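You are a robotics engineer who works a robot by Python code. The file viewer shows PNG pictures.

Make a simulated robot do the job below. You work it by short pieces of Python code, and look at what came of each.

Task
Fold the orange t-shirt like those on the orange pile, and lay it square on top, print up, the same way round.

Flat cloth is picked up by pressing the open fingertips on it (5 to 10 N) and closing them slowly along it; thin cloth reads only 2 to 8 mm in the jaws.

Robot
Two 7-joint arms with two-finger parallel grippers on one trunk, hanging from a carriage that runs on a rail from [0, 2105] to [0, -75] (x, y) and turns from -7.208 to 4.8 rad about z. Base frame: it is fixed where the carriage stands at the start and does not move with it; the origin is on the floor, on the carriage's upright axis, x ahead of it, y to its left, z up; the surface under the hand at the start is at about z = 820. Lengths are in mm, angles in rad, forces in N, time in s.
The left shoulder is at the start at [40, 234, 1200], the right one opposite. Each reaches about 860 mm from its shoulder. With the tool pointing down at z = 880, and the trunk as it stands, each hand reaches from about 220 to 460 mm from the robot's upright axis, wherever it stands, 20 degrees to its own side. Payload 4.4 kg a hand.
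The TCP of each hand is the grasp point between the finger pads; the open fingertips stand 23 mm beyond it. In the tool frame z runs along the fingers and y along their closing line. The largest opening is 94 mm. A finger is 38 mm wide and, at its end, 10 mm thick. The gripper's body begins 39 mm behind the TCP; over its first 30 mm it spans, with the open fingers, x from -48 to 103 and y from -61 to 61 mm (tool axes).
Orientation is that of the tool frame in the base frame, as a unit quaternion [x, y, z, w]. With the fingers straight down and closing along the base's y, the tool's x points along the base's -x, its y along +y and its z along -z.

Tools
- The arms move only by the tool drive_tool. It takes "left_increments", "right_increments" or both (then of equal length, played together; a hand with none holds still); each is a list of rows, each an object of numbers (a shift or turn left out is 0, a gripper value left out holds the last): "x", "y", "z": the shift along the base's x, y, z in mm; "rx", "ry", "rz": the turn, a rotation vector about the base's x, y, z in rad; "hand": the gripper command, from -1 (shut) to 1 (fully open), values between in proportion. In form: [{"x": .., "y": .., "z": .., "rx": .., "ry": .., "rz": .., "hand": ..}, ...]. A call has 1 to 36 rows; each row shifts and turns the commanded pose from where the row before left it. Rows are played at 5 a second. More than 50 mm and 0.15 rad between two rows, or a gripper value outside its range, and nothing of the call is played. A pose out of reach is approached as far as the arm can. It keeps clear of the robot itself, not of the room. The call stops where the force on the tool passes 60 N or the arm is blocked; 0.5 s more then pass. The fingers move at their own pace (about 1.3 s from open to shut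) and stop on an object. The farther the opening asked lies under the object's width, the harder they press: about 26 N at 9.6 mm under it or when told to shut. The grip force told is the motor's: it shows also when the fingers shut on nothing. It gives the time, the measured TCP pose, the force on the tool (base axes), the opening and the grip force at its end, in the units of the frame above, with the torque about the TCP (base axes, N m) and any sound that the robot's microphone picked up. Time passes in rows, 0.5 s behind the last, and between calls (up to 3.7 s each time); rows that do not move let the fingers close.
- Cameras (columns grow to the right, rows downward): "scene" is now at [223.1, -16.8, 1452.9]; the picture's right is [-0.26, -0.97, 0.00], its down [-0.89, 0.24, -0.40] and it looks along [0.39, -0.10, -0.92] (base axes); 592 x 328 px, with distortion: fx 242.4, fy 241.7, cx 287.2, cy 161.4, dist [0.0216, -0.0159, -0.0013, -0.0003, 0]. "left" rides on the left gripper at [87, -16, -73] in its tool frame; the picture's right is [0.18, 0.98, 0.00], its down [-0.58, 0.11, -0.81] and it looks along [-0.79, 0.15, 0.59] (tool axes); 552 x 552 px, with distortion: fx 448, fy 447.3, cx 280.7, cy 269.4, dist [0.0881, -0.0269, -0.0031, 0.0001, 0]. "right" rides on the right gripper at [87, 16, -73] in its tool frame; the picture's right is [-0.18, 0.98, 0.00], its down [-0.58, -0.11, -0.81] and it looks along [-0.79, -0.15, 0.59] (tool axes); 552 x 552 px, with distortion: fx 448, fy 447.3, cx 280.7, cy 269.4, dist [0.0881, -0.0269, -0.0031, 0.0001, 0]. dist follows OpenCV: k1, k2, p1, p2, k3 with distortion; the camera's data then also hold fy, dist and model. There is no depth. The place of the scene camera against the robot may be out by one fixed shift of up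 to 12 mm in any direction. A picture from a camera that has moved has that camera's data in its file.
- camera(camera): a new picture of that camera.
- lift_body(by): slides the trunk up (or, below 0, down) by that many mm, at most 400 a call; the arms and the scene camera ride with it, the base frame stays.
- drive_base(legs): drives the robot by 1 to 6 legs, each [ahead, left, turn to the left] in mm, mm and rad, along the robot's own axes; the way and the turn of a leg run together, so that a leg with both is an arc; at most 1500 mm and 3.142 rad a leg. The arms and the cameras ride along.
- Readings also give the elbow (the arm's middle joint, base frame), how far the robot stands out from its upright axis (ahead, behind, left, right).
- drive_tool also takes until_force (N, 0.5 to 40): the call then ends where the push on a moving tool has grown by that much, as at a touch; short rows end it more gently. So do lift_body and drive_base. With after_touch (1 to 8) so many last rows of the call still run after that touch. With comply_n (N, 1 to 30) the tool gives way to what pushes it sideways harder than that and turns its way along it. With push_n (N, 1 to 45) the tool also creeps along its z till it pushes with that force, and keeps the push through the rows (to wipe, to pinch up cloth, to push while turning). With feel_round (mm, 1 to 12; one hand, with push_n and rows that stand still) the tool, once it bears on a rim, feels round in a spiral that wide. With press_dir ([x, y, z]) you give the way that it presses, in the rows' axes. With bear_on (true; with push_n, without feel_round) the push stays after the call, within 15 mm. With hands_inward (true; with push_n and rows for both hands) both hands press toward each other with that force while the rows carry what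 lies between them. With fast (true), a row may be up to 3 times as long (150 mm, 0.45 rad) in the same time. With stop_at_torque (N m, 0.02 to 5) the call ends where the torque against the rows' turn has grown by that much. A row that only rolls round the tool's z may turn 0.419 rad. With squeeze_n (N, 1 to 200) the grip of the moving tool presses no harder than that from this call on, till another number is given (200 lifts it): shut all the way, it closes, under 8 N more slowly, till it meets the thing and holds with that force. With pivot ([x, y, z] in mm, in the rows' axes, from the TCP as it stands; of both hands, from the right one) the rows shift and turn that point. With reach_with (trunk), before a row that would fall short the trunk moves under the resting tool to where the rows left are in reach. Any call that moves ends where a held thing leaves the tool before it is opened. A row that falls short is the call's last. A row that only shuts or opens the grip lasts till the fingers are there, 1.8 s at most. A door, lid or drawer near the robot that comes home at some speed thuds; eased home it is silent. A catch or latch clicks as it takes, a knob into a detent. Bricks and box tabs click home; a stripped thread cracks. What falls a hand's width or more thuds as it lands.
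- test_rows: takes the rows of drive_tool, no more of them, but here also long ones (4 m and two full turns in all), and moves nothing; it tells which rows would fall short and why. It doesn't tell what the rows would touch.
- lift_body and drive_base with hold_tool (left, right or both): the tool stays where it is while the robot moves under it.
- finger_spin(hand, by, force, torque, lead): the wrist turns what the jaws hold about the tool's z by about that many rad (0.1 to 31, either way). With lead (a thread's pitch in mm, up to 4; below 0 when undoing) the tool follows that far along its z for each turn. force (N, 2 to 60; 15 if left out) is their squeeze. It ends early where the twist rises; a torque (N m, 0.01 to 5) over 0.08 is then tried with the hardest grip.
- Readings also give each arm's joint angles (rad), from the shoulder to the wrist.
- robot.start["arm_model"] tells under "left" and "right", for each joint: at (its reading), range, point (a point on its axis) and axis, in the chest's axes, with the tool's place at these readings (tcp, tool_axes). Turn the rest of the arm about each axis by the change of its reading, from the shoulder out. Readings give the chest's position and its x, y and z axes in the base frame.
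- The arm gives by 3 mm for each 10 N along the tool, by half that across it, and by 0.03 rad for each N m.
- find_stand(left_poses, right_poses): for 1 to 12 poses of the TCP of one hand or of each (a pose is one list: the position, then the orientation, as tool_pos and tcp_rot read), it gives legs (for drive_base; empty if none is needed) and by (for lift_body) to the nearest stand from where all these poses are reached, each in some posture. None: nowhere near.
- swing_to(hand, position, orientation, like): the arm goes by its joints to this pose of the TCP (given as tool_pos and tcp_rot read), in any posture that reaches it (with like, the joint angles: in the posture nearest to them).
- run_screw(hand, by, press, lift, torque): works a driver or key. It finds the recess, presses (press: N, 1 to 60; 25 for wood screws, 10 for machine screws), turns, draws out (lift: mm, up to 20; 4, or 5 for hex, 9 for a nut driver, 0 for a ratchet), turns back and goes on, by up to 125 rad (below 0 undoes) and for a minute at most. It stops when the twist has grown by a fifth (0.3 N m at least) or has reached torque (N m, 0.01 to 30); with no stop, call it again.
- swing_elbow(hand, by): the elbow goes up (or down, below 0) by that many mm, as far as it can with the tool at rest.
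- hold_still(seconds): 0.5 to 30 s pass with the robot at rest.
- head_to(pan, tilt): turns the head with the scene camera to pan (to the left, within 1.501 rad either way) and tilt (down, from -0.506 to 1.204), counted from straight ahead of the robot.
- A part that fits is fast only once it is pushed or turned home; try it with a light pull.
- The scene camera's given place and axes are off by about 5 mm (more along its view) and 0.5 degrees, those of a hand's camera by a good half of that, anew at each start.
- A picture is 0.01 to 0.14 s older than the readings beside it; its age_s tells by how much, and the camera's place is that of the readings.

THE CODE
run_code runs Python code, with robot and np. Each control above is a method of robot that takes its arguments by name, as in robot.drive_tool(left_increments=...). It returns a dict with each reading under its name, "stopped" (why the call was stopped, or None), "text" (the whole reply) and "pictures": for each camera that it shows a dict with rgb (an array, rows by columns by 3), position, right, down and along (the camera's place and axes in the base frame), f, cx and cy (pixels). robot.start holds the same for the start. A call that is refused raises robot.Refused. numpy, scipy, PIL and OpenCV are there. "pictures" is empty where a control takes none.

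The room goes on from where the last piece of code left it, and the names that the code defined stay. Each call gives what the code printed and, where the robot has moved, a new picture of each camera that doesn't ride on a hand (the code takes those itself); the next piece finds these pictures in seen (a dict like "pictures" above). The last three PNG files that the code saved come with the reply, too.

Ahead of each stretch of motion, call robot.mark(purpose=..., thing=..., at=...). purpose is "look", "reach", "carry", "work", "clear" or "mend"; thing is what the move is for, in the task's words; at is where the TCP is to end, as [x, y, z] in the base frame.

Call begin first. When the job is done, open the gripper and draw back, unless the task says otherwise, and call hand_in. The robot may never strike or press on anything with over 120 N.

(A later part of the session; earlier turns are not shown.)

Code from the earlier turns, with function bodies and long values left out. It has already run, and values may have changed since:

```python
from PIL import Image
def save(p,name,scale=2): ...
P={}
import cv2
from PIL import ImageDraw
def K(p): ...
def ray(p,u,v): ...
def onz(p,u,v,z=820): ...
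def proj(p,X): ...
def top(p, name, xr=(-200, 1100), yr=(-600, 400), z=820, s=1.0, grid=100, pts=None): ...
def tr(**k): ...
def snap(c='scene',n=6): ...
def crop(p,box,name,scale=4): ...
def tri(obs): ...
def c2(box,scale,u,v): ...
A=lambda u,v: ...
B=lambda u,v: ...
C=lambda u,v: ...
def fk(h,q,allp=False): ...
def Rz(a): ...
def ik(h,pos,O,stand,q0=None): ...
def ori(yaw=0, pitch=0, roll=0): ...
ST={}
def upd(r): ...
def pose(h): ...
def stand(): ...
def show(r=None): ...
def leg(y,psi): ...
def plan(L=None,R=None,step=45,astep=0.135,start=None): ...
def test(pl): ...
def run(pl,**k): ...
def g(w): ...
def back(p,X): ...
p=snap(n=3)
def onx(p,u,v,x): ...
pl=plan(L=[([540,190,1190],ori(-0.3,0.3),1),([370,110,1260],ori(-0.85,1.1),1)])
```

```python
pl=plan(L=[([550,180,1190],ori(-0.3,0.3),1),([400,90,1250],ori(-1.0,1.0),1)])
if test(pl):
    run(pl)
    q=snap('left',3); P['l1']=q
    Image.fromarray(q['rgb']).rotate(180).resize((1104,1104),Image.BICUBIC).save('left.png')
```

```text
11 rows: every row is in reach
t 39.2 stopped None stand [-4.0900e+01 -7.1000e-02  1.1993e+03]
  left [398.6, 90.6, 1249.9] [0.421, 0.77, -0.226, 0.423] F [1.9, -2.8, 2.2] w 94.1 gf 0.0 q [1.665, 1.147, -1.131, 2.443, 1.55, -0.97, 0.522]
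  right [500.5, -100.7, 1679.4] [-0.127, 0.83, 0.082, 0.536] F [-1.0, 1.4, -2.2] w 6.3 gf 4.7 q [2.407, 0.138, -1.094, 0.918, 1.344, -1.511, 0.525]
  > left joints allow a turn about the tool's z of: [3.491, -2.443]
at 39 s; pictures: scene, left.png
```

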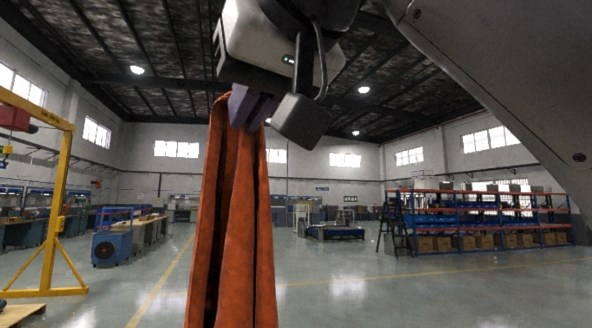

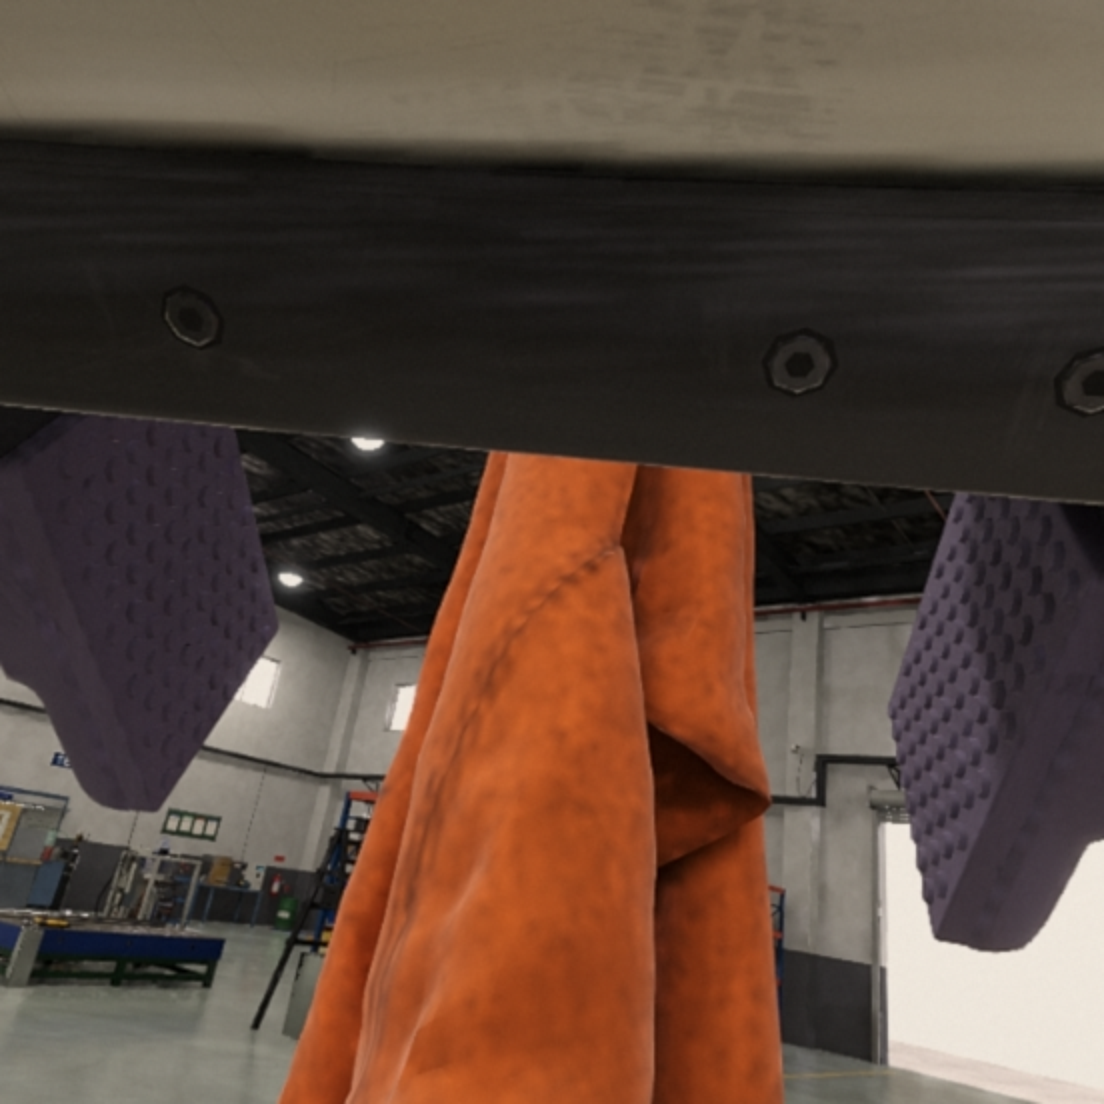

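```python
def hr(p,u,v,s=2): return (p,551-((u+.5)/s-.5),551-((v+.5)/s-.5))
H2=lambda u,v:(P['h2'],)+c2((170,150),6,u,v)
H1=lambda u,v:(P['h1'],)+c2((190,0),6,u,v)
q=P['l1']; print(q['position'],q['along'])
print('armpit',tri([hr(q,618,545),H2(250,258)]))
for a in [(345,450),(380,510),(450,555),(530,575),(600,582)]:
    print(a,tri([hr(q,770,800),H2(*a)]))
for a in [(380,330),(355,390),(345,450)]:
    print('u',a,tri([hr(q,650,722),H2(*a)]))
for a in [(530,575),(600,582)]:
    print('l',a,tri([hr(q,658,868),H2(*a)]))
q=snap('right',3); Image.fromarray(q['rgb']).rotate(180).resize((828,828),Image.BICUBIC).save('right.png')
im=Image.fromarray(P['l1']['rgb']).rotate(180).crop((260,220,420,480)); im=im.point(lambda v:255*(v/255)**0.7); im.resize((640,1040),Image.BICUBIC).save('a.png')
```

```text
[ 326.3  172.9 1216.3] [ 0.6257 -0.6988  0.3467]
armpit (array([ 494.03359809,  -53.32955386, 1329.65643691]), [array([-1.7, -2.1]), array([-1.2, -1. ])])
(345, 450) (array([ 466.16167357,  -75.60254745, 1270.54290489]), [array([27.9, 30. ]), array([10.5, 16.4])])
(380, 510) (array([ 462.10872998,  -78.02436979, 1265.32161069]), [array([20.7, 20.4]), array([ 7.5, 11.5])])
(450, 555) (array([ 460.16260153,  -87.22831687, 1260.98136405]), [array([11.2, 10.1]), array([4., 6.])])
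(530, 575) (array([ 460.50990721,  -99.8144446 , 1258.55231751]), [array([2.7, 2.3]), array([1. , 1.4])])
(600, 582) (array([ 461.64401689, -111.70158249, 1257.32753285]), [array([-3.8, -2.9]), array([-1.4, -1.9])])
u (380, 330) (array([ 502.99883191,  -81.29425544, 1285.35213878]), [array([ 9.9, 11.3]), array([5. , 5.9])])
u (355, 390) (array([ 494.73472359,  -72.86653478, 1280.7779274 ]), [array([7.2, 7.9]), array([3.6, 4.1])])
u (345, 450) (array([ 487.33136316,  -67.1590418 , 1276.24374721]), [array([3.2, 3.3]), array([1.5, 1.7])])
l (530, 575) (array([ 492.04701697,  -99.11800994, 1230.12912825]), [array([-5.9, -5.3]), array([-2.1, -2.8])])
l (600, 582) (array([ 494.14555881, -112.2073637 , 1227.87299044]), [array([-13. , -10.9]), array([-4.8, -6.1])])
at 39 s; pictures: right.png, a.png
```

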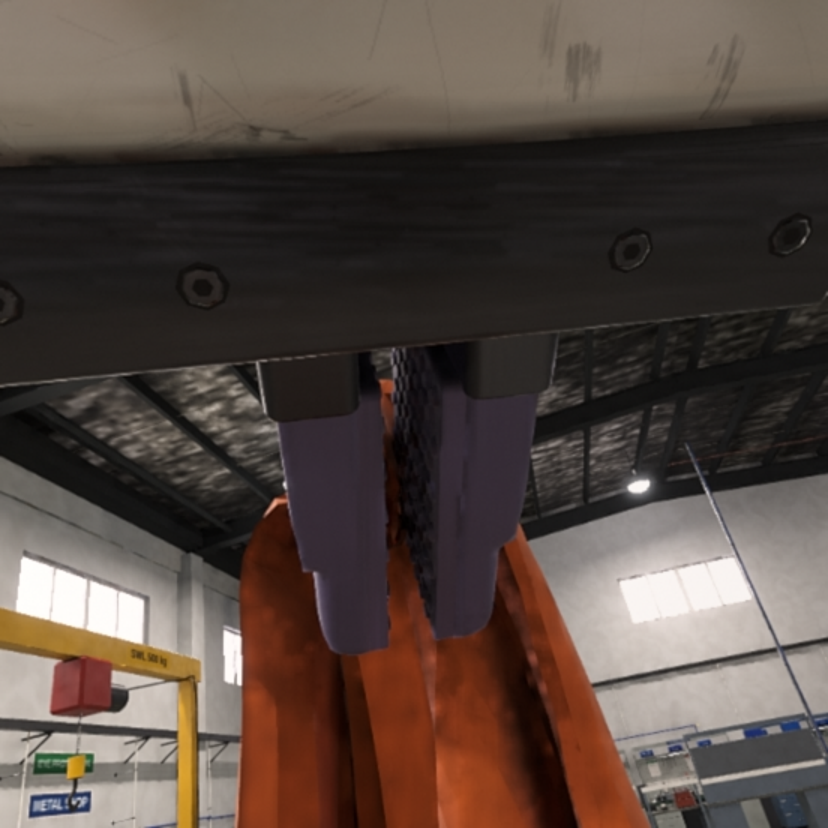

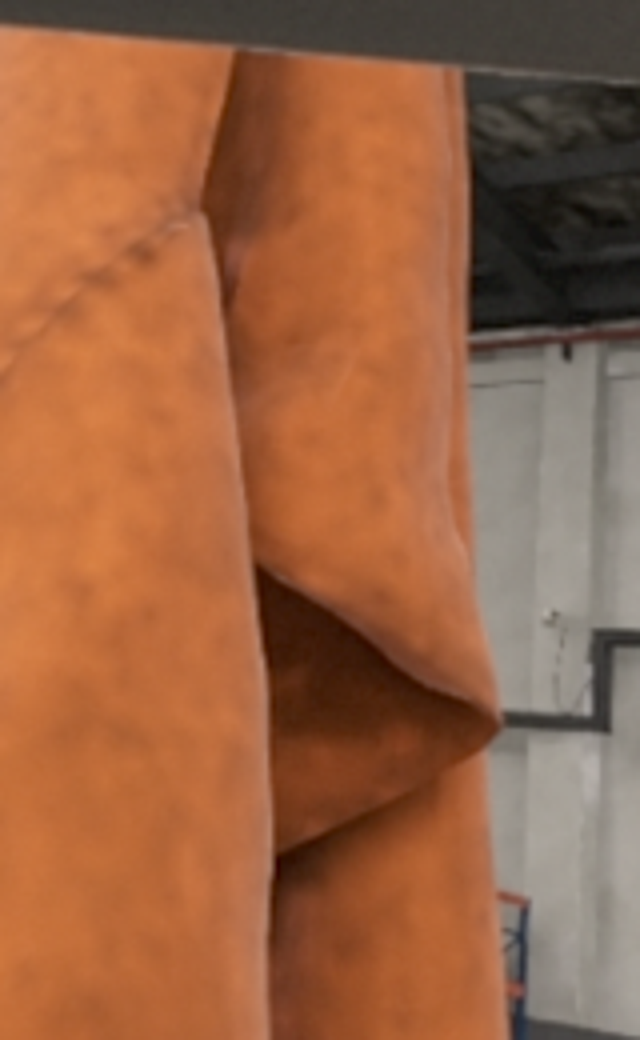

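```python
upd(robot.head_to(pan=-0.15,tilt=0.7))
robot.mark(purpose="reach",thing="side edge of the orange t-shirt",at=[465,-97,1275])
pl=plan(L=[([390,0,1270],ori(-0.5,1.05),g(70)),([400,-92,1290],ori(-0.1,1.15),g(56))])
if test(pl):
    run(pl)
    q=snap('left',3); P['l2']=q
    Image.fromarray(q['rgb']).rotate(180).resize((1104,1104),Image.BICUBIC).save('left.png')
```

```text
8 rows: every row is in reach
t 42.8 stopped None stand [-4.06e+01 -7.10e-02  1.20e+03]
  left [400.0, -92.4, 1289.7] [0.044, 0.837, -0.029, 0.545] F [0.9, -1.3, 1.1] w 56.1 gf 0.0 q [2.119, 0.232, -1.503, 2.232, 1.031, -1.827, 1.887]
  right [500.3, -100.4, 1679.5] [-0.127, 0.83, 0.082, 0.536] F [-1.2, 2.5, -1.1] w 6.3 gf 4.4 q [2.407, 0.14, -1.094, 0.922, 1.342, -1.511, 0.527]
  > left joints allow a turn about the tool's z of: [5.236, -1.222]
at 43 s; pictures: scene, left.png
```

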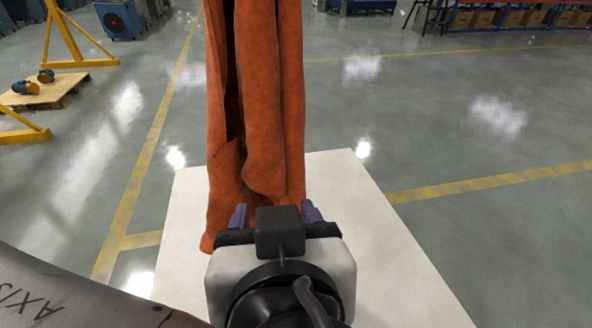

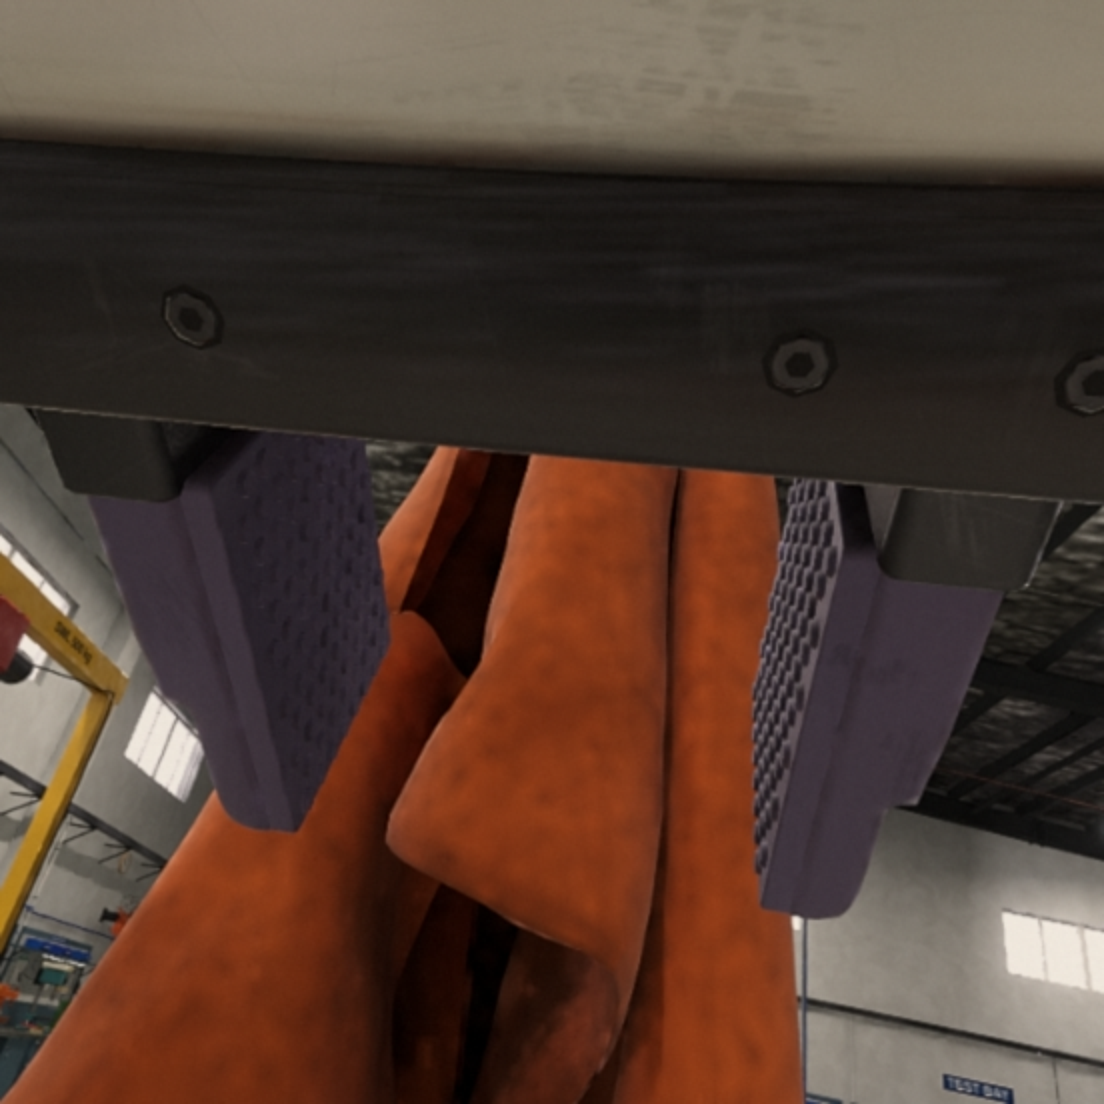

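```python
q=P['l2']; p=snap(n=3); P['h4']=p
crop(p,(200,100,330,230),'a.png',7)
print('left',tri([hr(q,388,832),H2(345,455)]))
for a in [(480,905),(540,932),(600,958),(630,990)]:
    print(a,tri([hr(q,*a),hr(P['l1'],770,800)]))
for a in [(400,857),(440,882),(480,905),(540,932)]:
    print(a,tri([hr(q,*a),hr(P['l1'],650,722)]))
print('armpit',tri([hr(q,398,612),hr(P['l1'],618,545)]))
for x in (465,480,495): print(x,[onx(*hr(q,*a),x).round() for a in [(660,850),(800,850),(480,680),(665,680)]])
```

```text
left (array([ 487.68881943,  -65.33694802, 1277.85952868]), [array([-0.5, -0. ]), array([-0.2,  0.1])])
(480, 905) (array([ 452.9236517 ,  -88.87513625, 1259.00590592]), [array([  1.3, -11.6]), array([-0.8,  5.7])])
(540, 932) (array([ 458.06802894,  -99.04510072, 1258.97449594]), [array([ 0.5, -6.1]), array([-0.4,  3. ])])
(600, 958) (array([ 463.31724151, -109.59083719, 1259.02241663]), [array([ 0.1, -1. ]), array([-0.1,  0.5])])
(630, 990) (array([ 466.09885403, -115.19045589, 1257.6498554 ]), [array([-0. ,  6.4]), array([ 0.2, -2.9])])
(400, 857) (array([ 485.91795423,  -68.95533466, 1273.85828148]), [array([-0.2,  1.8]), array([ 0.2, -1. ])])
(440, 882) (array([ 491.4147408 ,  -77.04458181, 1273.61961645]), [array([-0.6,  7.4]), array([ 0.7, -4.3])])
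(480, 905) (array([ 496.92565266,  -85.34797653, 1273.54008738]), [array([-0.7, 12.6]), array([ 1. , -7.2])])
(540, 932) (array([ 505.27206425,  -98.16966471, 1274.11157726]), [array([-0.3, 18.6]), array([  1.2, -10.4])])
armpit (array([ 495.38478804,  -52.84940344, 1330.8281009 ]), [array([-0. ,  0.7]), array([ 0.2, -0.4])])
465 [array([ 465., -118., 1279.]), array([ 465., -143., 1284.]), array([ 465.,  -79., 1305.]), array([ 465., -116., 1312.])]
480 [array([ 480., -120., 1282.]), array([ 480., -147., 1287.]), array([ 480.,  -78., 1311.]), array([ 480., -117., 1318.])]
495 [array([ 495., -122., 1286.]), array([ 495., -151., 1291.]), array([ 495.,  -76., 1317.]), array([ 495., -119., 1324.])]
at 43 s; pictures: a.png
```

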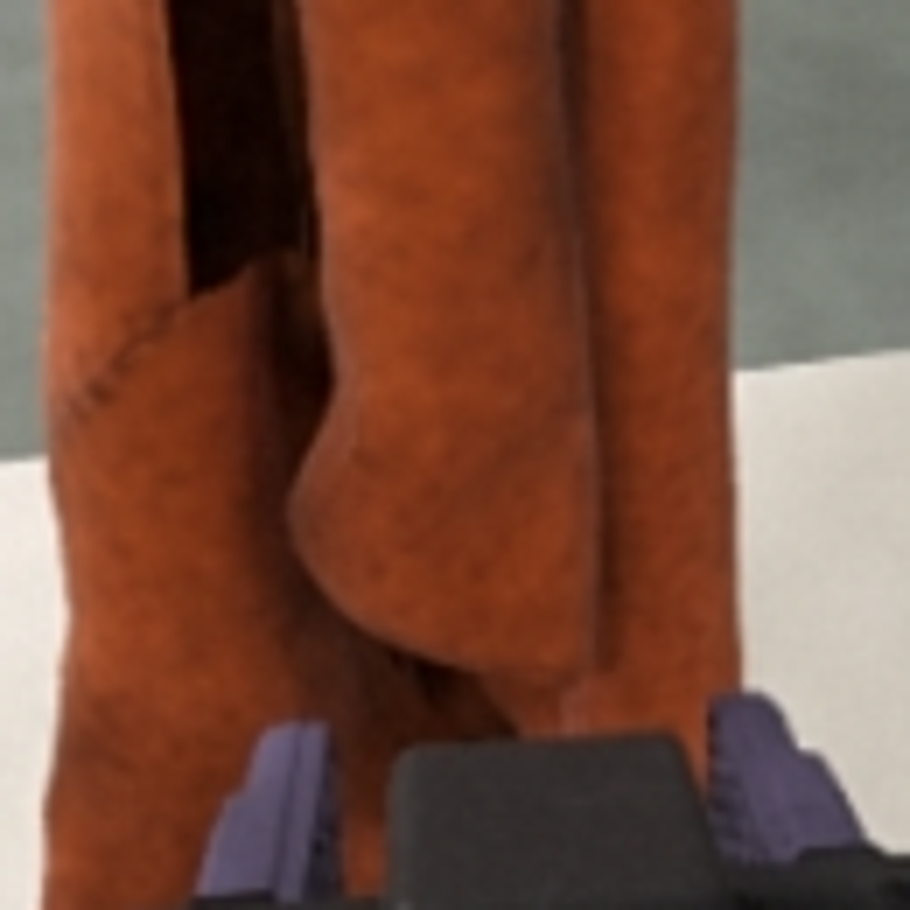

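```python
run(plan(L=[([430,-89,1296],ori(-0.15,1.2),g(62)),([474,-91,1290],ori(-0.15,1.2),g(62))],step=15))
q=snap('left',1); Image.fromarray(q['rgb']).rotate(180).resize((828,828),Image.BICUBIC).save('left.png')
```

```text
t 44.9 stopped None stand [-4.0800e+01 -7.1000e-02  1.1995e+03]
  left [475.1, -90.5, 1290.1] [0.058, 0.824, -0.042, 0.562] F [0.0, -1.6, 1.6] w 61.9 gf 0.0 q [2.107, 0.311, -1.627, 2.108, 0.883, -1.602, 1.756]
  right [500.6, -100.7, 1679.5] [-0.127, 0.83, 0.082, 0.536] F [-0.8, 1.6, -0.8] w 6.3 gf 4.8 q [2.407, 0.138, -1.094, 0.92, 1.344, -1.511, 0.525]
  > left joints allow a turn about the tool's z of: [5.411, -1.745]
at 46 s; pictures: scene, left.png
```

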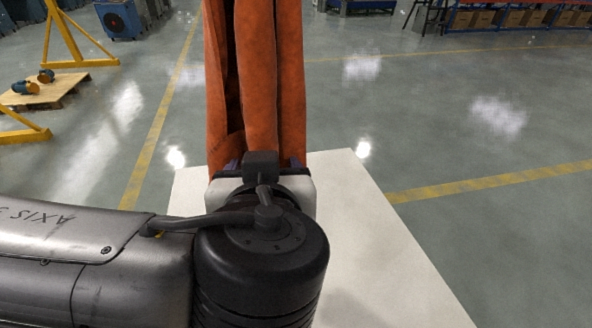

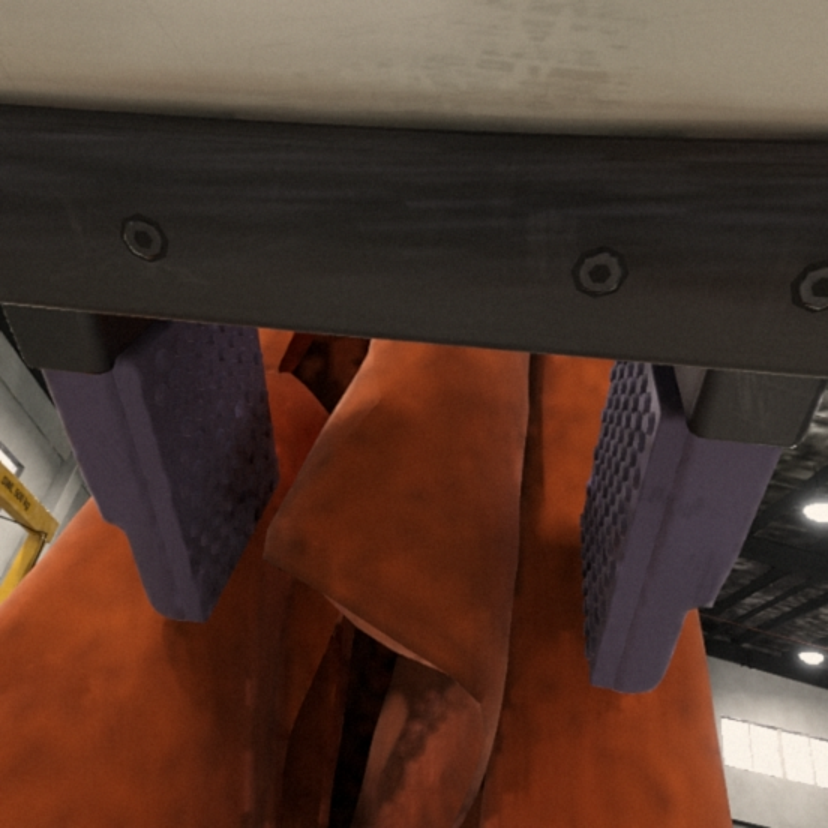

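```python
q=snap('left',2)
print(onz(*hr(q,265,555,1.5),1278).round(),onz(*hr(q,478,700,1.5),1259).round())
T,O=pose('left')
for nm,X in [('left',onz(*hr(q,265,555,1.5),1278)),('tip',onz(*hr(q,478,700,1.5),1259))]: print(nm,(O.T@(X-T)).round())
print(551-proj(q,[[487.7,-65.3,1277.9],[463.3,-109.6,1259]])[:, :],np.array([[265,555],[478,700]])/1.5)
Image.fromarray(q['rgb']).rotate(180).resize((828,828),Image.BICUBIC).save('left.png')
```

```text
[ 501.  -68. 1278.] [ 495. -111. 1259.]
left [ 3. 26. 25.]
tip [ 21. -17.  33.]
[[163.17534598 351.54050702]
 [339.70294097 436.64152952]] [[176.66666667 370.        ]
 [318.66666667 466.66666667]]
at 47 s; pictures: left.png
```

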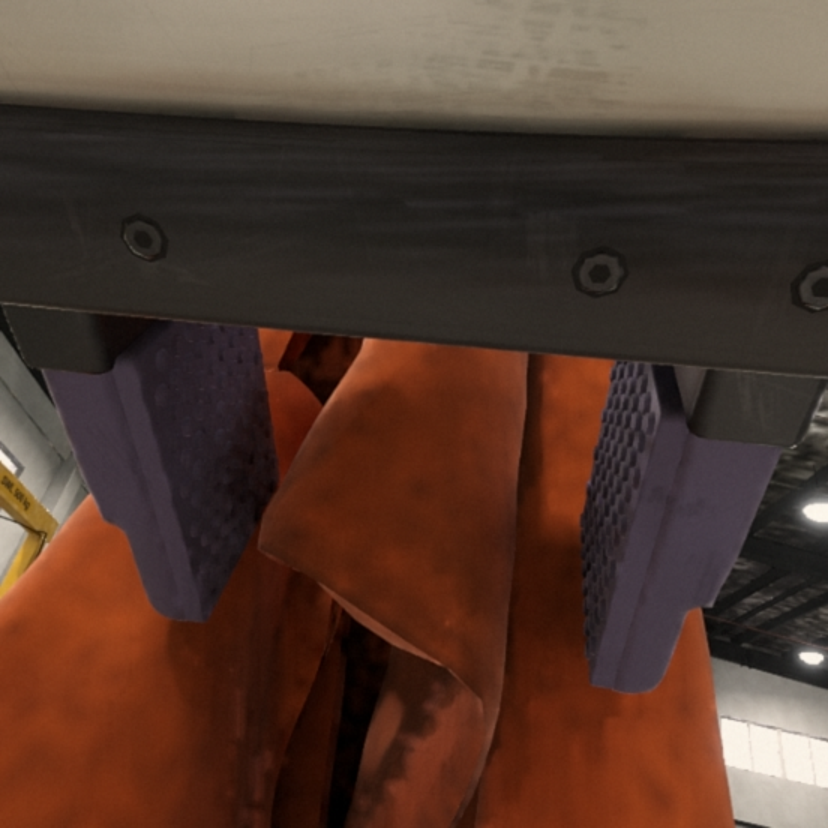

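```python
run(plan(L=[([494,-88,1286],ori(-0.15,1.35),g(56))],step=6))
q=snap('left',1)
T,O=pose('left')
Image.fromarray(q['rgb']).rotate(180).resize((828,828),Image.BICUBIC).save('left.png')
```

```text
t 48.6 stopped None stand [-4.0800e+01 -7.1000e-02  1.1986e+03]
  left [493.4, -88.5, 1285.6] [0.06, 0.778, -0.048, 0.623] F [0.4, -1.3, 1.1] w 56.1 gf 0.1 q [2.1, 0.318, -1.709, 2.124, 0.682, -1.585, 1.803]
  right [500.4, -100.6, 1679.5] [-0.127, 0.83, 0.082, 0.536] F [-0.2, 1.9, -1.3] w 6.3 gf 4.8 q [2.409, 0.136, -1.094, 0.913, 1.344, -1.511, 0.522]
  > left joints allow a turn about the tool's z of: [3.665, -2.793]
at 49 s; pictures: scene, left.png
```

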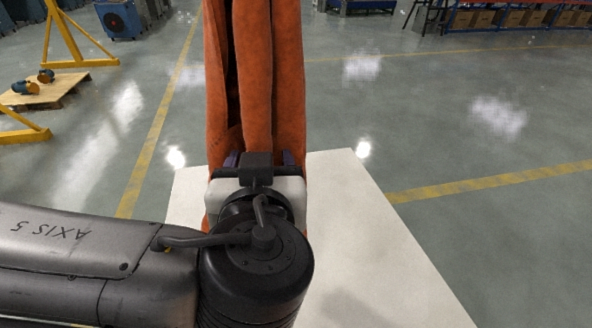

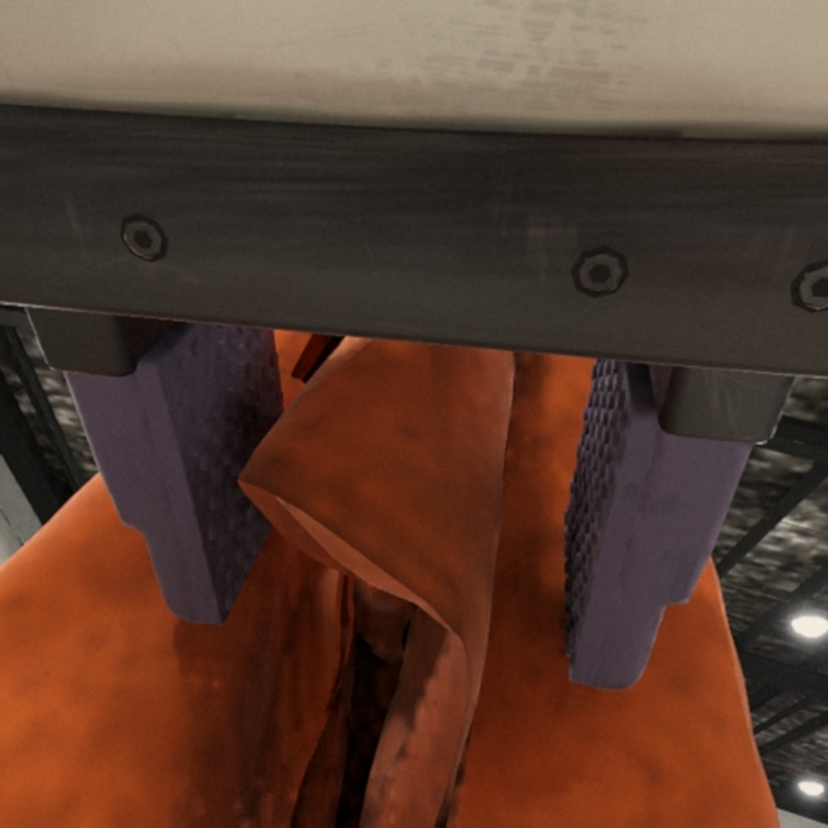

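```python
run({'left_increments':[{'hand':g(40),'y':1.0},{'hand':g(24),'y':1.0},{'hand':-1}]})
q=snap('left',1)
Image.fromarray(q['rgb']).rotate(180).resize((828,828),Image.BICUBIC).save('left.png')
```

```text
t 55.1 stopped None stand [-4.0800e+01 -7.1000e-02  1.1986e+03]
  left [492.9, -86.3, 1286.6] [0.06, 0.779, -0.049, 0.623] F [0.5, -2.2, 0.6] w 5.5 gf 4.4 q [2.1, 0.325, -1.705, 2.128, 0.684, -1.585, 1.798]
  right [500.5, -100.7, 1679.4] [-0.127, 0.83, 0.082, 0.536] F [-0.3, 1.5, -1.5] w 6.3 gf 4.3 q [2.409, 0.136, -1.094, 0.913, 1.344, -1.511, 0.522]
  > left joints allow a turn about the tool's z of: [3.84, -2.793]
at 55 s; pictures: scene, left.png
```

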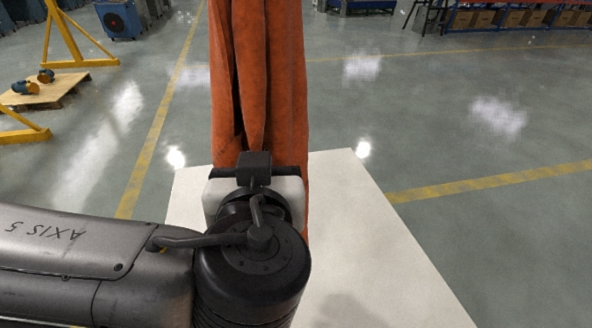

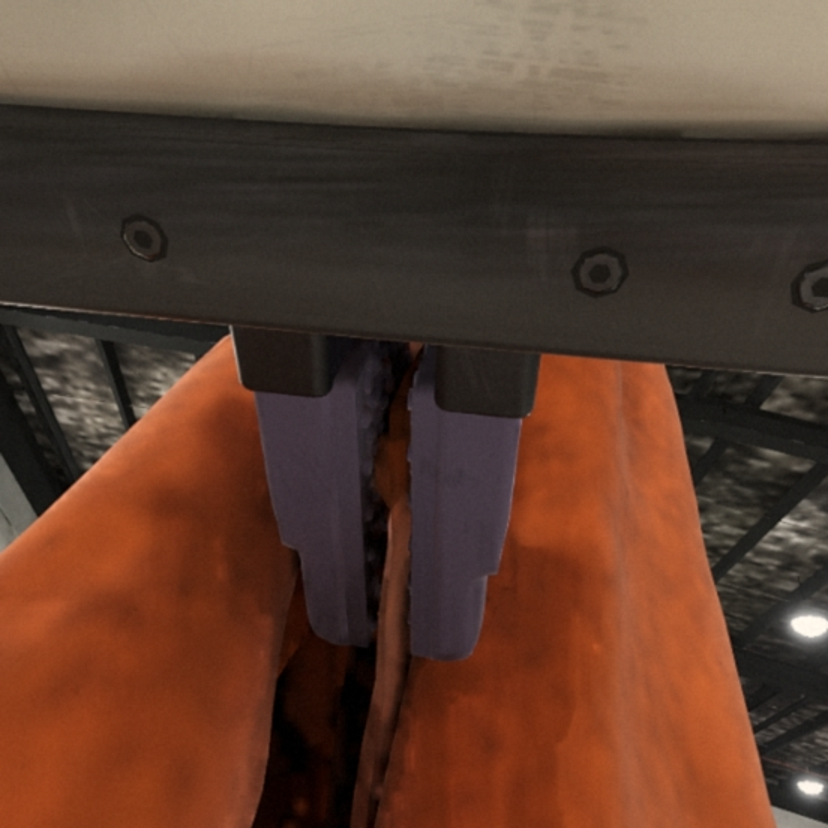

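```python
robot.mark(purpose="work",thing="orange t-shirt",at=[520,100,1560])
pl=plan(L=[([440,-55,1330],ori(-0.3,1.2),-1),([440,35,1440],ori(-0.6,1.0),-1),([530,100,1560],ori(-0.9,0.85),-1)],
        R=[([540,-140,1660],ori(0.45,1.1),-1),([560,-215,1620],ori(0.7,1.0),-1),([535,-275,1560],ori(0.9,0.85),-1)],step=25,astep=0.08)
if test(pl):
    run(pl)
    p=snap(n=2); save(p,'scene.png',2)
```

```text
17 rows: every row is in reach
t 59.0 stopped None stand [-4.0600e+01 -7.1000e-02  1.1993e+03]
  left [530.6, 99.6, 1559.2] [0.397, 0.819, -0.18, 0.372] F [0.7, -2.7, 0.1] w 5.5 gf 4.6 q [2.26, 0.585, -1.234, 1.201, 1.941, -1.552, 0.056]
  right [534.5, -274.4, 1559.7] [-0.397, 0.82, 0.178, 0.372] F [1.4, 3.5, -0.3] w 6.1 gf 3.8 q [2.098, 0.466, -0.885, 0.995, 1.751, -1.752, -0.15]
  > left joints allow a turn about the tool's z of: [2.967, -3.316]
  > right joints allow a turn about the tool's z of: [3.142, -2.793]
at 60 s; pictures: scene, scene.png
```

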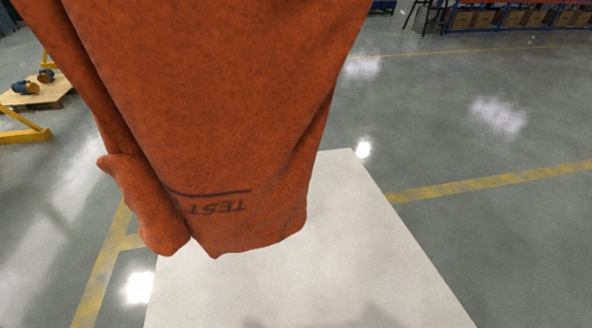

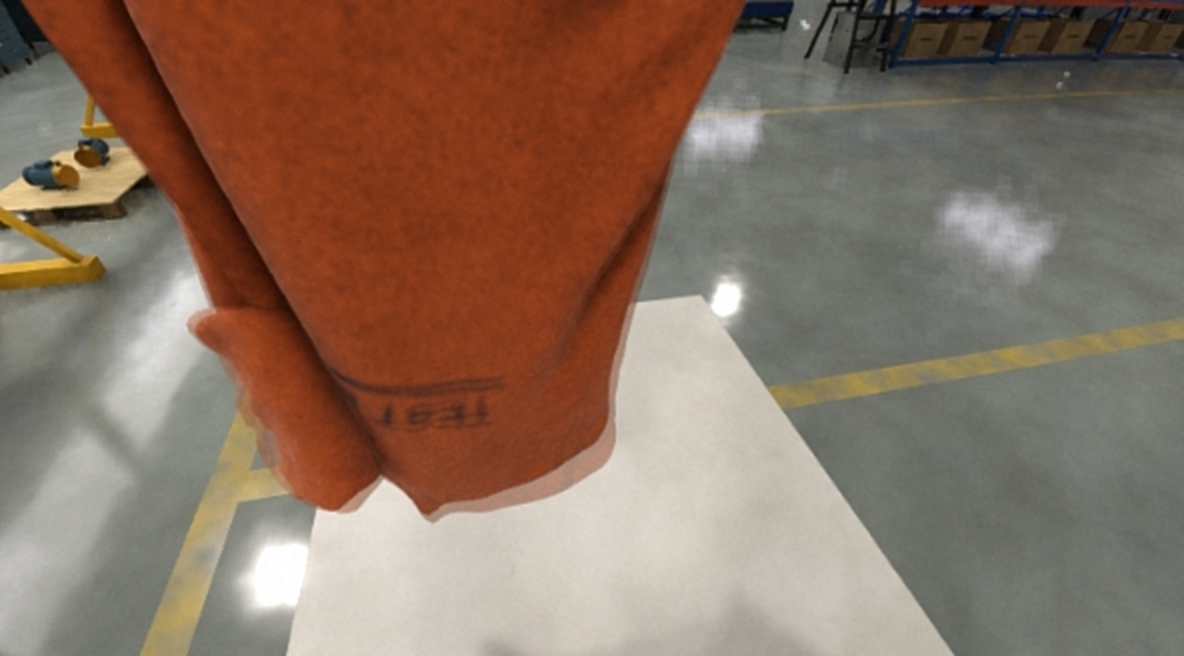

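```python
p=snap(n=2); P['g1']=p; save(p,'a.png',2)
robot.mark(purpose="look",thing="orange t-shirt",at=[530,100,1560])
upd(robot.head_to(pan=-0.03,tilt=0.15))
p=snap(n=3); P['g2']=p; save(p,'scene.png',2)
a=snap('left',1); b=snap('right',1)
Image.fromarray(np.hstack([a['rgb'][::-1,::-1],b['rgb'][::-1,::-1]])).save('hands.png')
```

```text
at 63 s; pictures: scene, a.png, scene.png, hands.png
```

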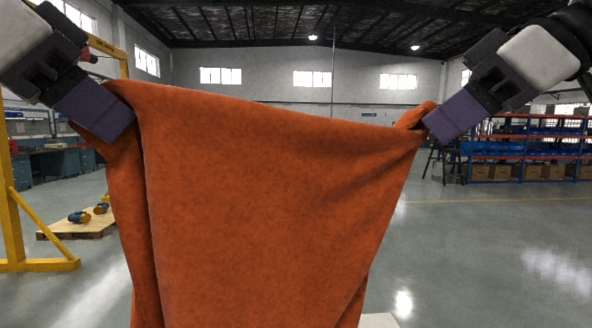

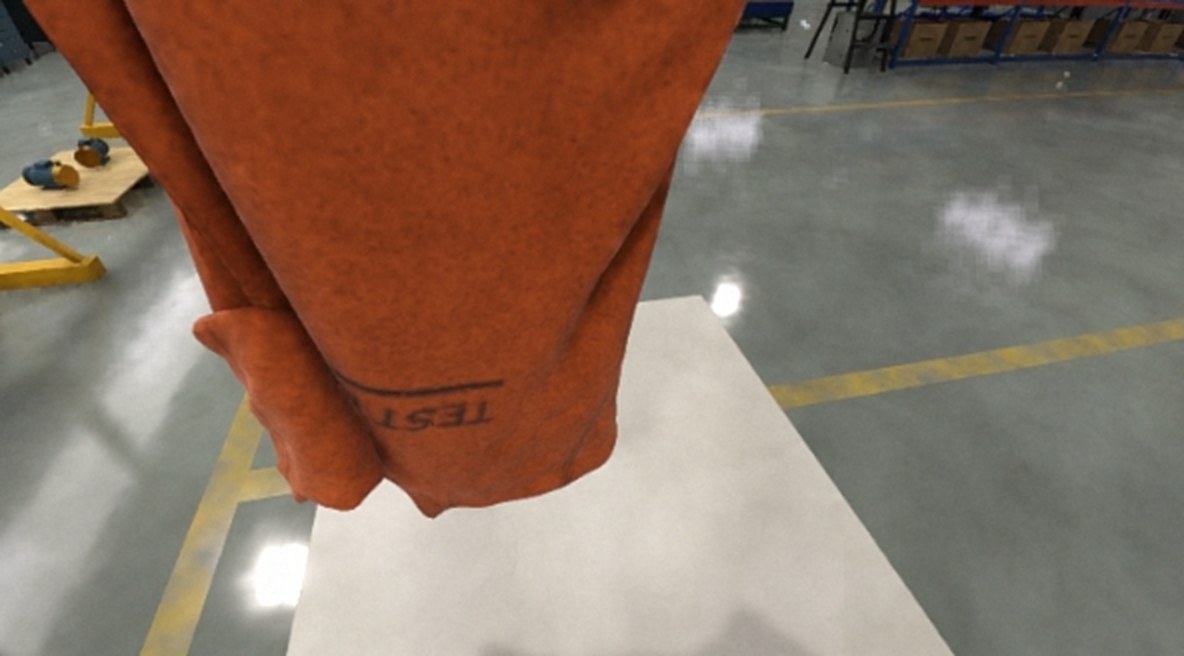

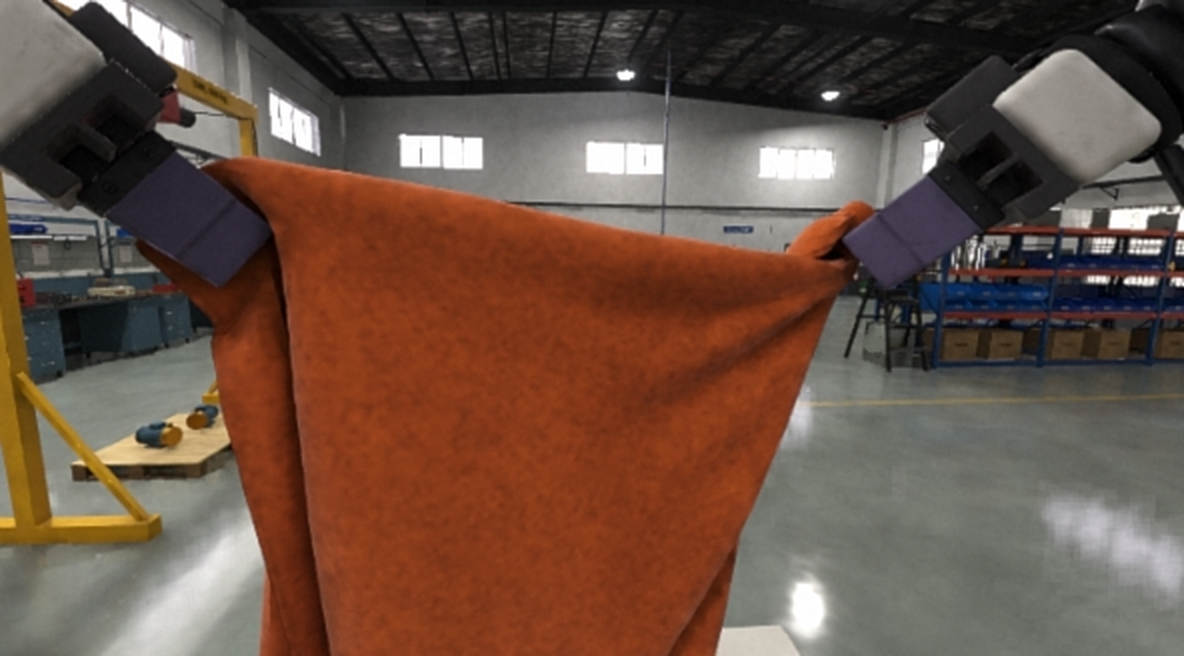

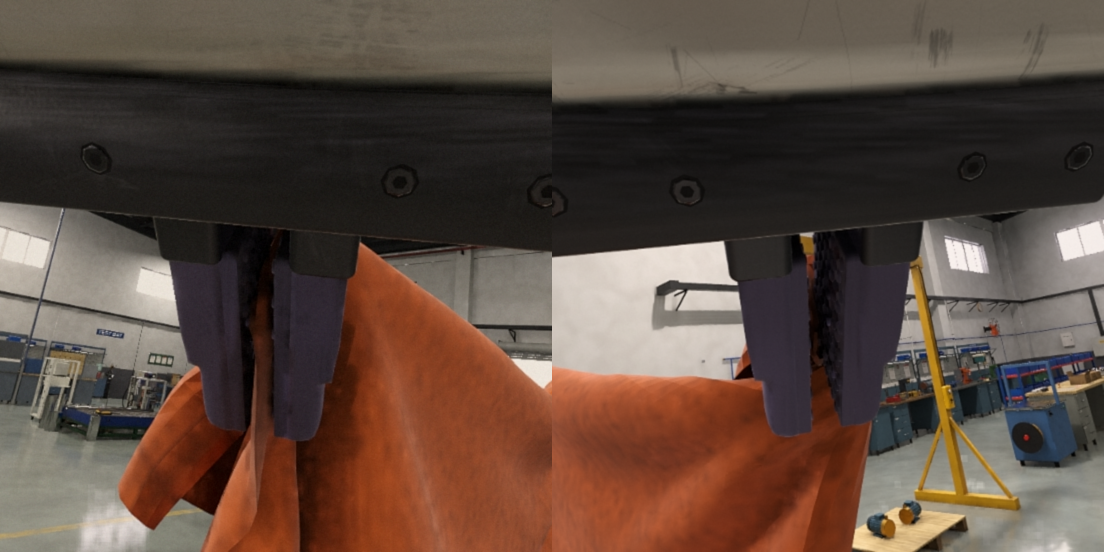

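```python
p=P['g1']
for uv in [(433,517),(340,511),(612,450),(196,325),(502,382),(350,383),(300,310)]:
    print(uv,[onx(p,uv[0]/2,uv[1]/2,x).round().tolist() for x in (520,560)])
p=P['g2']
for uv in [(215,162),(855,262)]: print(onx(p,uv[0]/2,uv[1]/2,535).round())
def chk(h,path,st,q0=None,verbose=False):
    q=np.array(ST[h+'_joint angles']) if q0 is None else q0; worst=0
    for pos,O in path:
        q,e1,e2=ik(h,pos,O,st,q); worst=max(worst,e1+200*e2)
        if verbose: print('   ',h,np.round(pos),q.round(2),round(e1),round(e2,2))
    return worst
for st in [(-60,-0.5,1200),(-60,-0.7,1200),(-60,-0.9,1200),(50,-0.7,1200),(50,-0.9,1200),(150,-0.9,1200)]:
    Lp=[([660,-500,1420],ori(-1.1,1.2)),([660,-170,1160],ori(-1.2,0.8)),([660,160,870],ori(-1.4,0.3))]
    Rp=[([280,-500,1420],ori(-0.6,0.9)),([280,-170,1160],ori(-0.6,0.5)),([280,160,870],ori(-0.6,0.2))]
    print(st,[round(chk('left',[w],st)) for w in Lp],[round(chk('right',[w],st)) for w in Rp])
```

```text
(433, 517) [[520.0, 8.0, 1040.0], [560.0, 20.0, 972.0]]
(340, 511) [[520.0, 81.0, 1081.0], [560.0, 105.0, 1019.0]]
(612, 450) [[520.0, -171.0, 1094.0], [560.0, -186.0, 1034.0]]
(196, 325) [[520.0, 97.0, 1303.0], [560.0, 123.0, 1274.0]]
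(502, 382) [[520.0, -76.0, 1212.0], [560.0, -76.0, 1170.0]]
(350, 383) [[520.0, 29.0, 1236.0], [560.0, 45.0, 1198.0]]
(300, 310) [[520.0, 39.0, 1304.0], [560.0, 56.0, 1276.0]]
[ 535.   89. 1590.]
[ 535. -254. 1540.]
(-60, -0.5, 1200) [19, 0, 0] [0, 0, 112]
(-60, -0.7, 1200) [0, 0, 0] [0, 0, 132]
(-60, -0.9, 1200) [0, 0, 0] [0, 0, 127]
(50, -0.7, 1200) [61, 0, 0] [0, 0, 42]
(50, -0.9, 1200) [9, 0, 0] [0, 0, 65]
(150, -0.9, 1200) [101, 0, 0] [0, 0, 0]
at 63 s; pictures: none, as the robot has not moved
```

```python
robot.mark(purpose="work",thing="orange t-shirt",at=[660,-490,1380])
upd(robot.drive_base(legs=[leg(-55,-0.9)])); show()
pl=plan(L=[([662,-480,1385],ori(-1.45,1.0),-1)],R=[([285,-480,1470],ori(-0.35,0.8),-1)],step=22,astep=0.06)
if test(pl):
    run(pl)
upd(robot.head_to(pan=0.15,tilt=0.5))
p=snap(n=1); save(p,'scene.png',2)
```

```text
t 65.6 stopped None stand [-5.4000e+01 -9.1600e-01  1.1993e+03]
  left [457.4, -357.9, 1558.6] [0.697, 0.586, -0.317, 0.266] F [-0.5, -1.9, -0.1] w 5.5 gf 4.4 q [2.26, 0.586, -1.236, 1.204, 1.939, -1.55, 0.059]
  right [180.1, -609.3, 1559.6] [-0.026, 0.911, 0.01, 0.412] F [2.2, 1.5, -0.3] w 6.1 gf 3.9 q [2.098, 0.466, -0.885, 0.995, 1.751, -1.752, -0.15]
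14 rows: every row is in reach
t 69.5 stopped None stand [-5.4300e+01 -9.1500e-01  1.1984e+03]
  left [662.0, -480.0, 1384.5] [0.582, 0.657, -0.318, 0.357] F [-1.0, -1.3, 0.4] w 5.5 gf 4.9 q [1.908, 0.581, -1.332, 0.941, 1.696, -1.087, -0.143]
  right [285.6, -480.9, 1470.3] [0.162, 0.907, -0.065, 0.384] F [2.9, 0.4, -0.6] w 6.1 gf 4.3 q [2.042, 0.361, -1.059, 1.506, 1.496, -1.62, 0.663]
  > left joints allow a turn about the tool's z of: [2.793, -3.142]
  > right joints allow a turn about the tool's z of: [2.269, -3.665]
at 72 s; pictures: scene, scene.png
```

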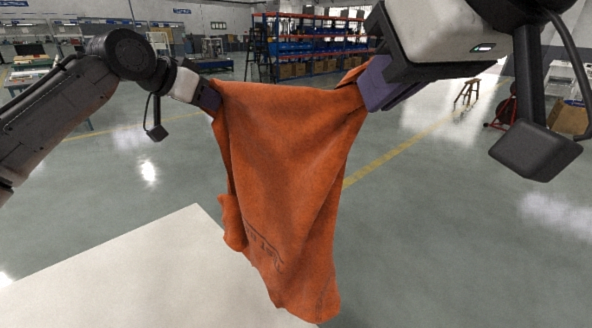

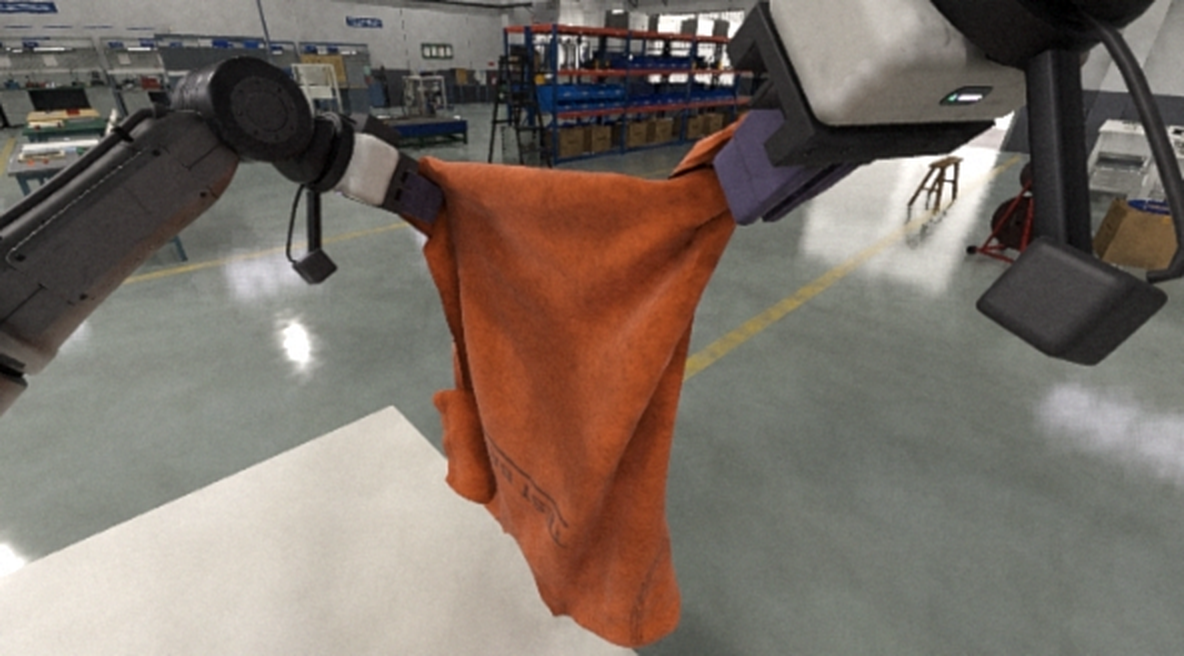

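```python
def planeview(p,o,ex,ey,ur,vr,name,s=1.2,grid=100):
    # o + u*ex + v*ey ; right=+u, up=+v
    W=int((ur[1]-ur[0])*s);H=int((vr[1]-vr[0])*s)
    U,V=np.meshgrid(ur[0]+(np.arange(W)+.5)/s,vr[1]-(np.arange(H)+.5)/s)
    X=np.array(o,float)+U.reshape(-1,1)*np.array(ex,float)+V.reshape(-1,1)*np.array(ey,float)
    uv=proj(p,X).astype(np.float32)
    im=cv2.remap(np.asarray(p['rgb']).astype(np.uint8),uv[:,0].reshape(H,W),uv[:,1].reshape(H,W),cv2.INTER_CUBIC)
    I=Image.fromarray(im);D=ImageDraw.Draw(I,'RGBA')
    for u in range(int(np.ceil(ur[0]/grid))*grid,ur[1]+1,grid): c=(u-ur[0])*s; D.line([(c,0),(c,H)],fill=(0,255,255,90)); D.text((c+2,2),str(u),fill=(0,255,255,255))
    for v in range(int(np.ceil(vr[0]/grid))*grid,vr[1]+1,grid): c=(vr[1]-v)*s; D.line([(0,c),(W,c)],fill=(0,255,255,90)); D.text((2,c+1),str(v),fill=(0,255,255,255))
    I.save(name)
p=snap(n=1)
planeview(p,[0,-505,0],[-1,0,0],[0,0,1],(-850,-150),(750,1550),'a.png')
```

```text
at 72 s; pictures: a.png
```

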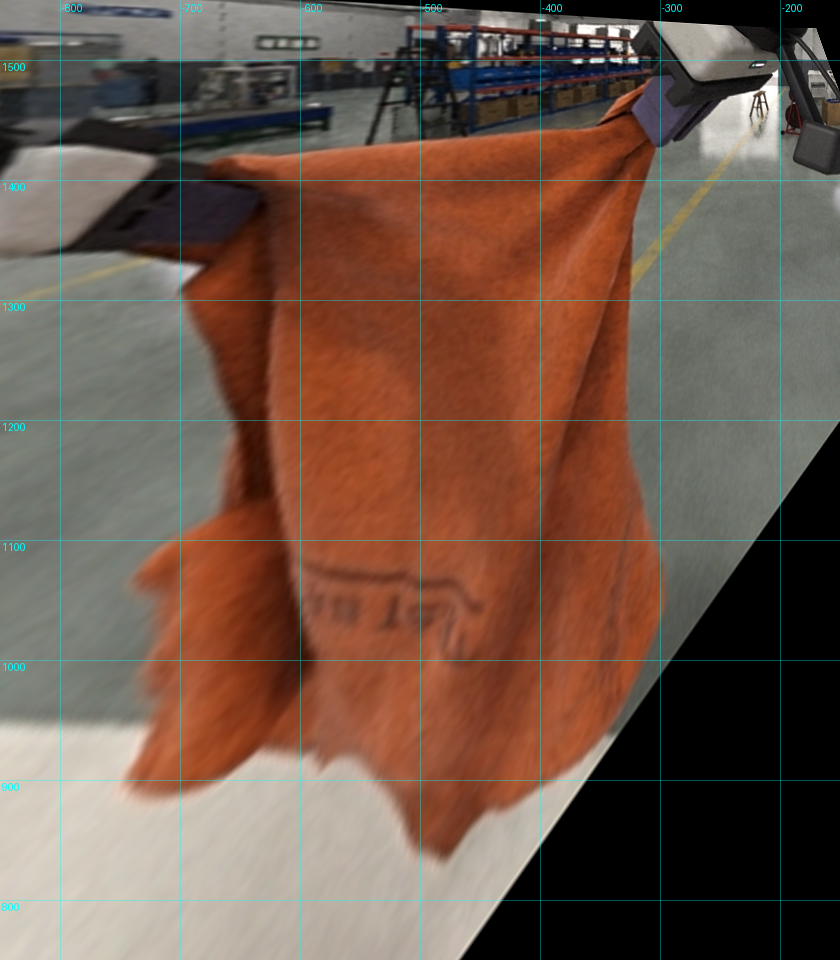

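```python
robot.mark(purpose="work",thing="orange t-shirt",at=[662,90,875])
L=[([662,-465,1335],None,-1),([662,-190,1100],ori(-1.4,0.8),-1)]
R=[([285,-465,1420],None,-1),([285,-190,1185],ori(-0.5,0.6),-1)]
st=(270,-0.9,1200)
print(chk('left',[L[1][:2],([662,85,875],ori(-1.4,0.35))],st,verbose=True),chk('right',[R[1][:2],([285,85,960],ori(-0.6,0.35)),([285,170,875],ori(-0.6,0.3))],st,verbose=True))
pl=plan(L=L,R=R,step=28)
if test(pl):
    run(pl)
    upd(robot.head_to(pan=0.15,tilt=1.05))
    p=snap(n=1); save(p,'scene.png',2)
```

```text
left [ 662 -190 1100] [ 1.55  0.59 -1.49  1.08  1.53 -0.82 -0.01] 0 0.0
    left [662  85 875] [ 1.32  1.1  -1.72  1.59  1.43 -0.86  0.03] 0 0.0
    right [ 285 -190 1185] [ 1.63  0.54 -1.3   1.93  1.23 -1.5   0.97] 0 0.0
    right [285  85 960] [ 1.26  0.01 -1.61  2.09  0.93 -1.74  1.72] 0 0.0
    right [285 170 875] [ 1.1  -0.16 -1.79  1.93  0.8  -1.7   1.81] 0 0.0
0.004345270895349583 0.0062953475926011415
15 rows: every row is in reach
t 75.3 stopped None stand [-5.4400e+01 -9.1600e-01  1.1989e+03]
  left [661.7, -189.4, 1100.0] [0.593, 0.704, -0.251, 0.3] F [-1.0, -1.9, 1.9] w 5.5 gf 4.4 q [1.491, 1.496, -1.445, 1.932, 1.625, -0.812, -0.065]
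  right [284.7, -188.6, 1184.9] [0.235, 0.925, -0.075, 0.288] F [1.8, 0.3, -0.2] w 6.1 gf 4.1 q [1.888, -0.124, -1.368, 2.138, 1.344, -1.71, 1.84]
  > left joints allow a turn about the tool's z of: [2.793, -2.967]
  > right joints allow a turn about the tool's z of: [1.222, -4.887]
at 77 s; pictures: scene, scene.png
```

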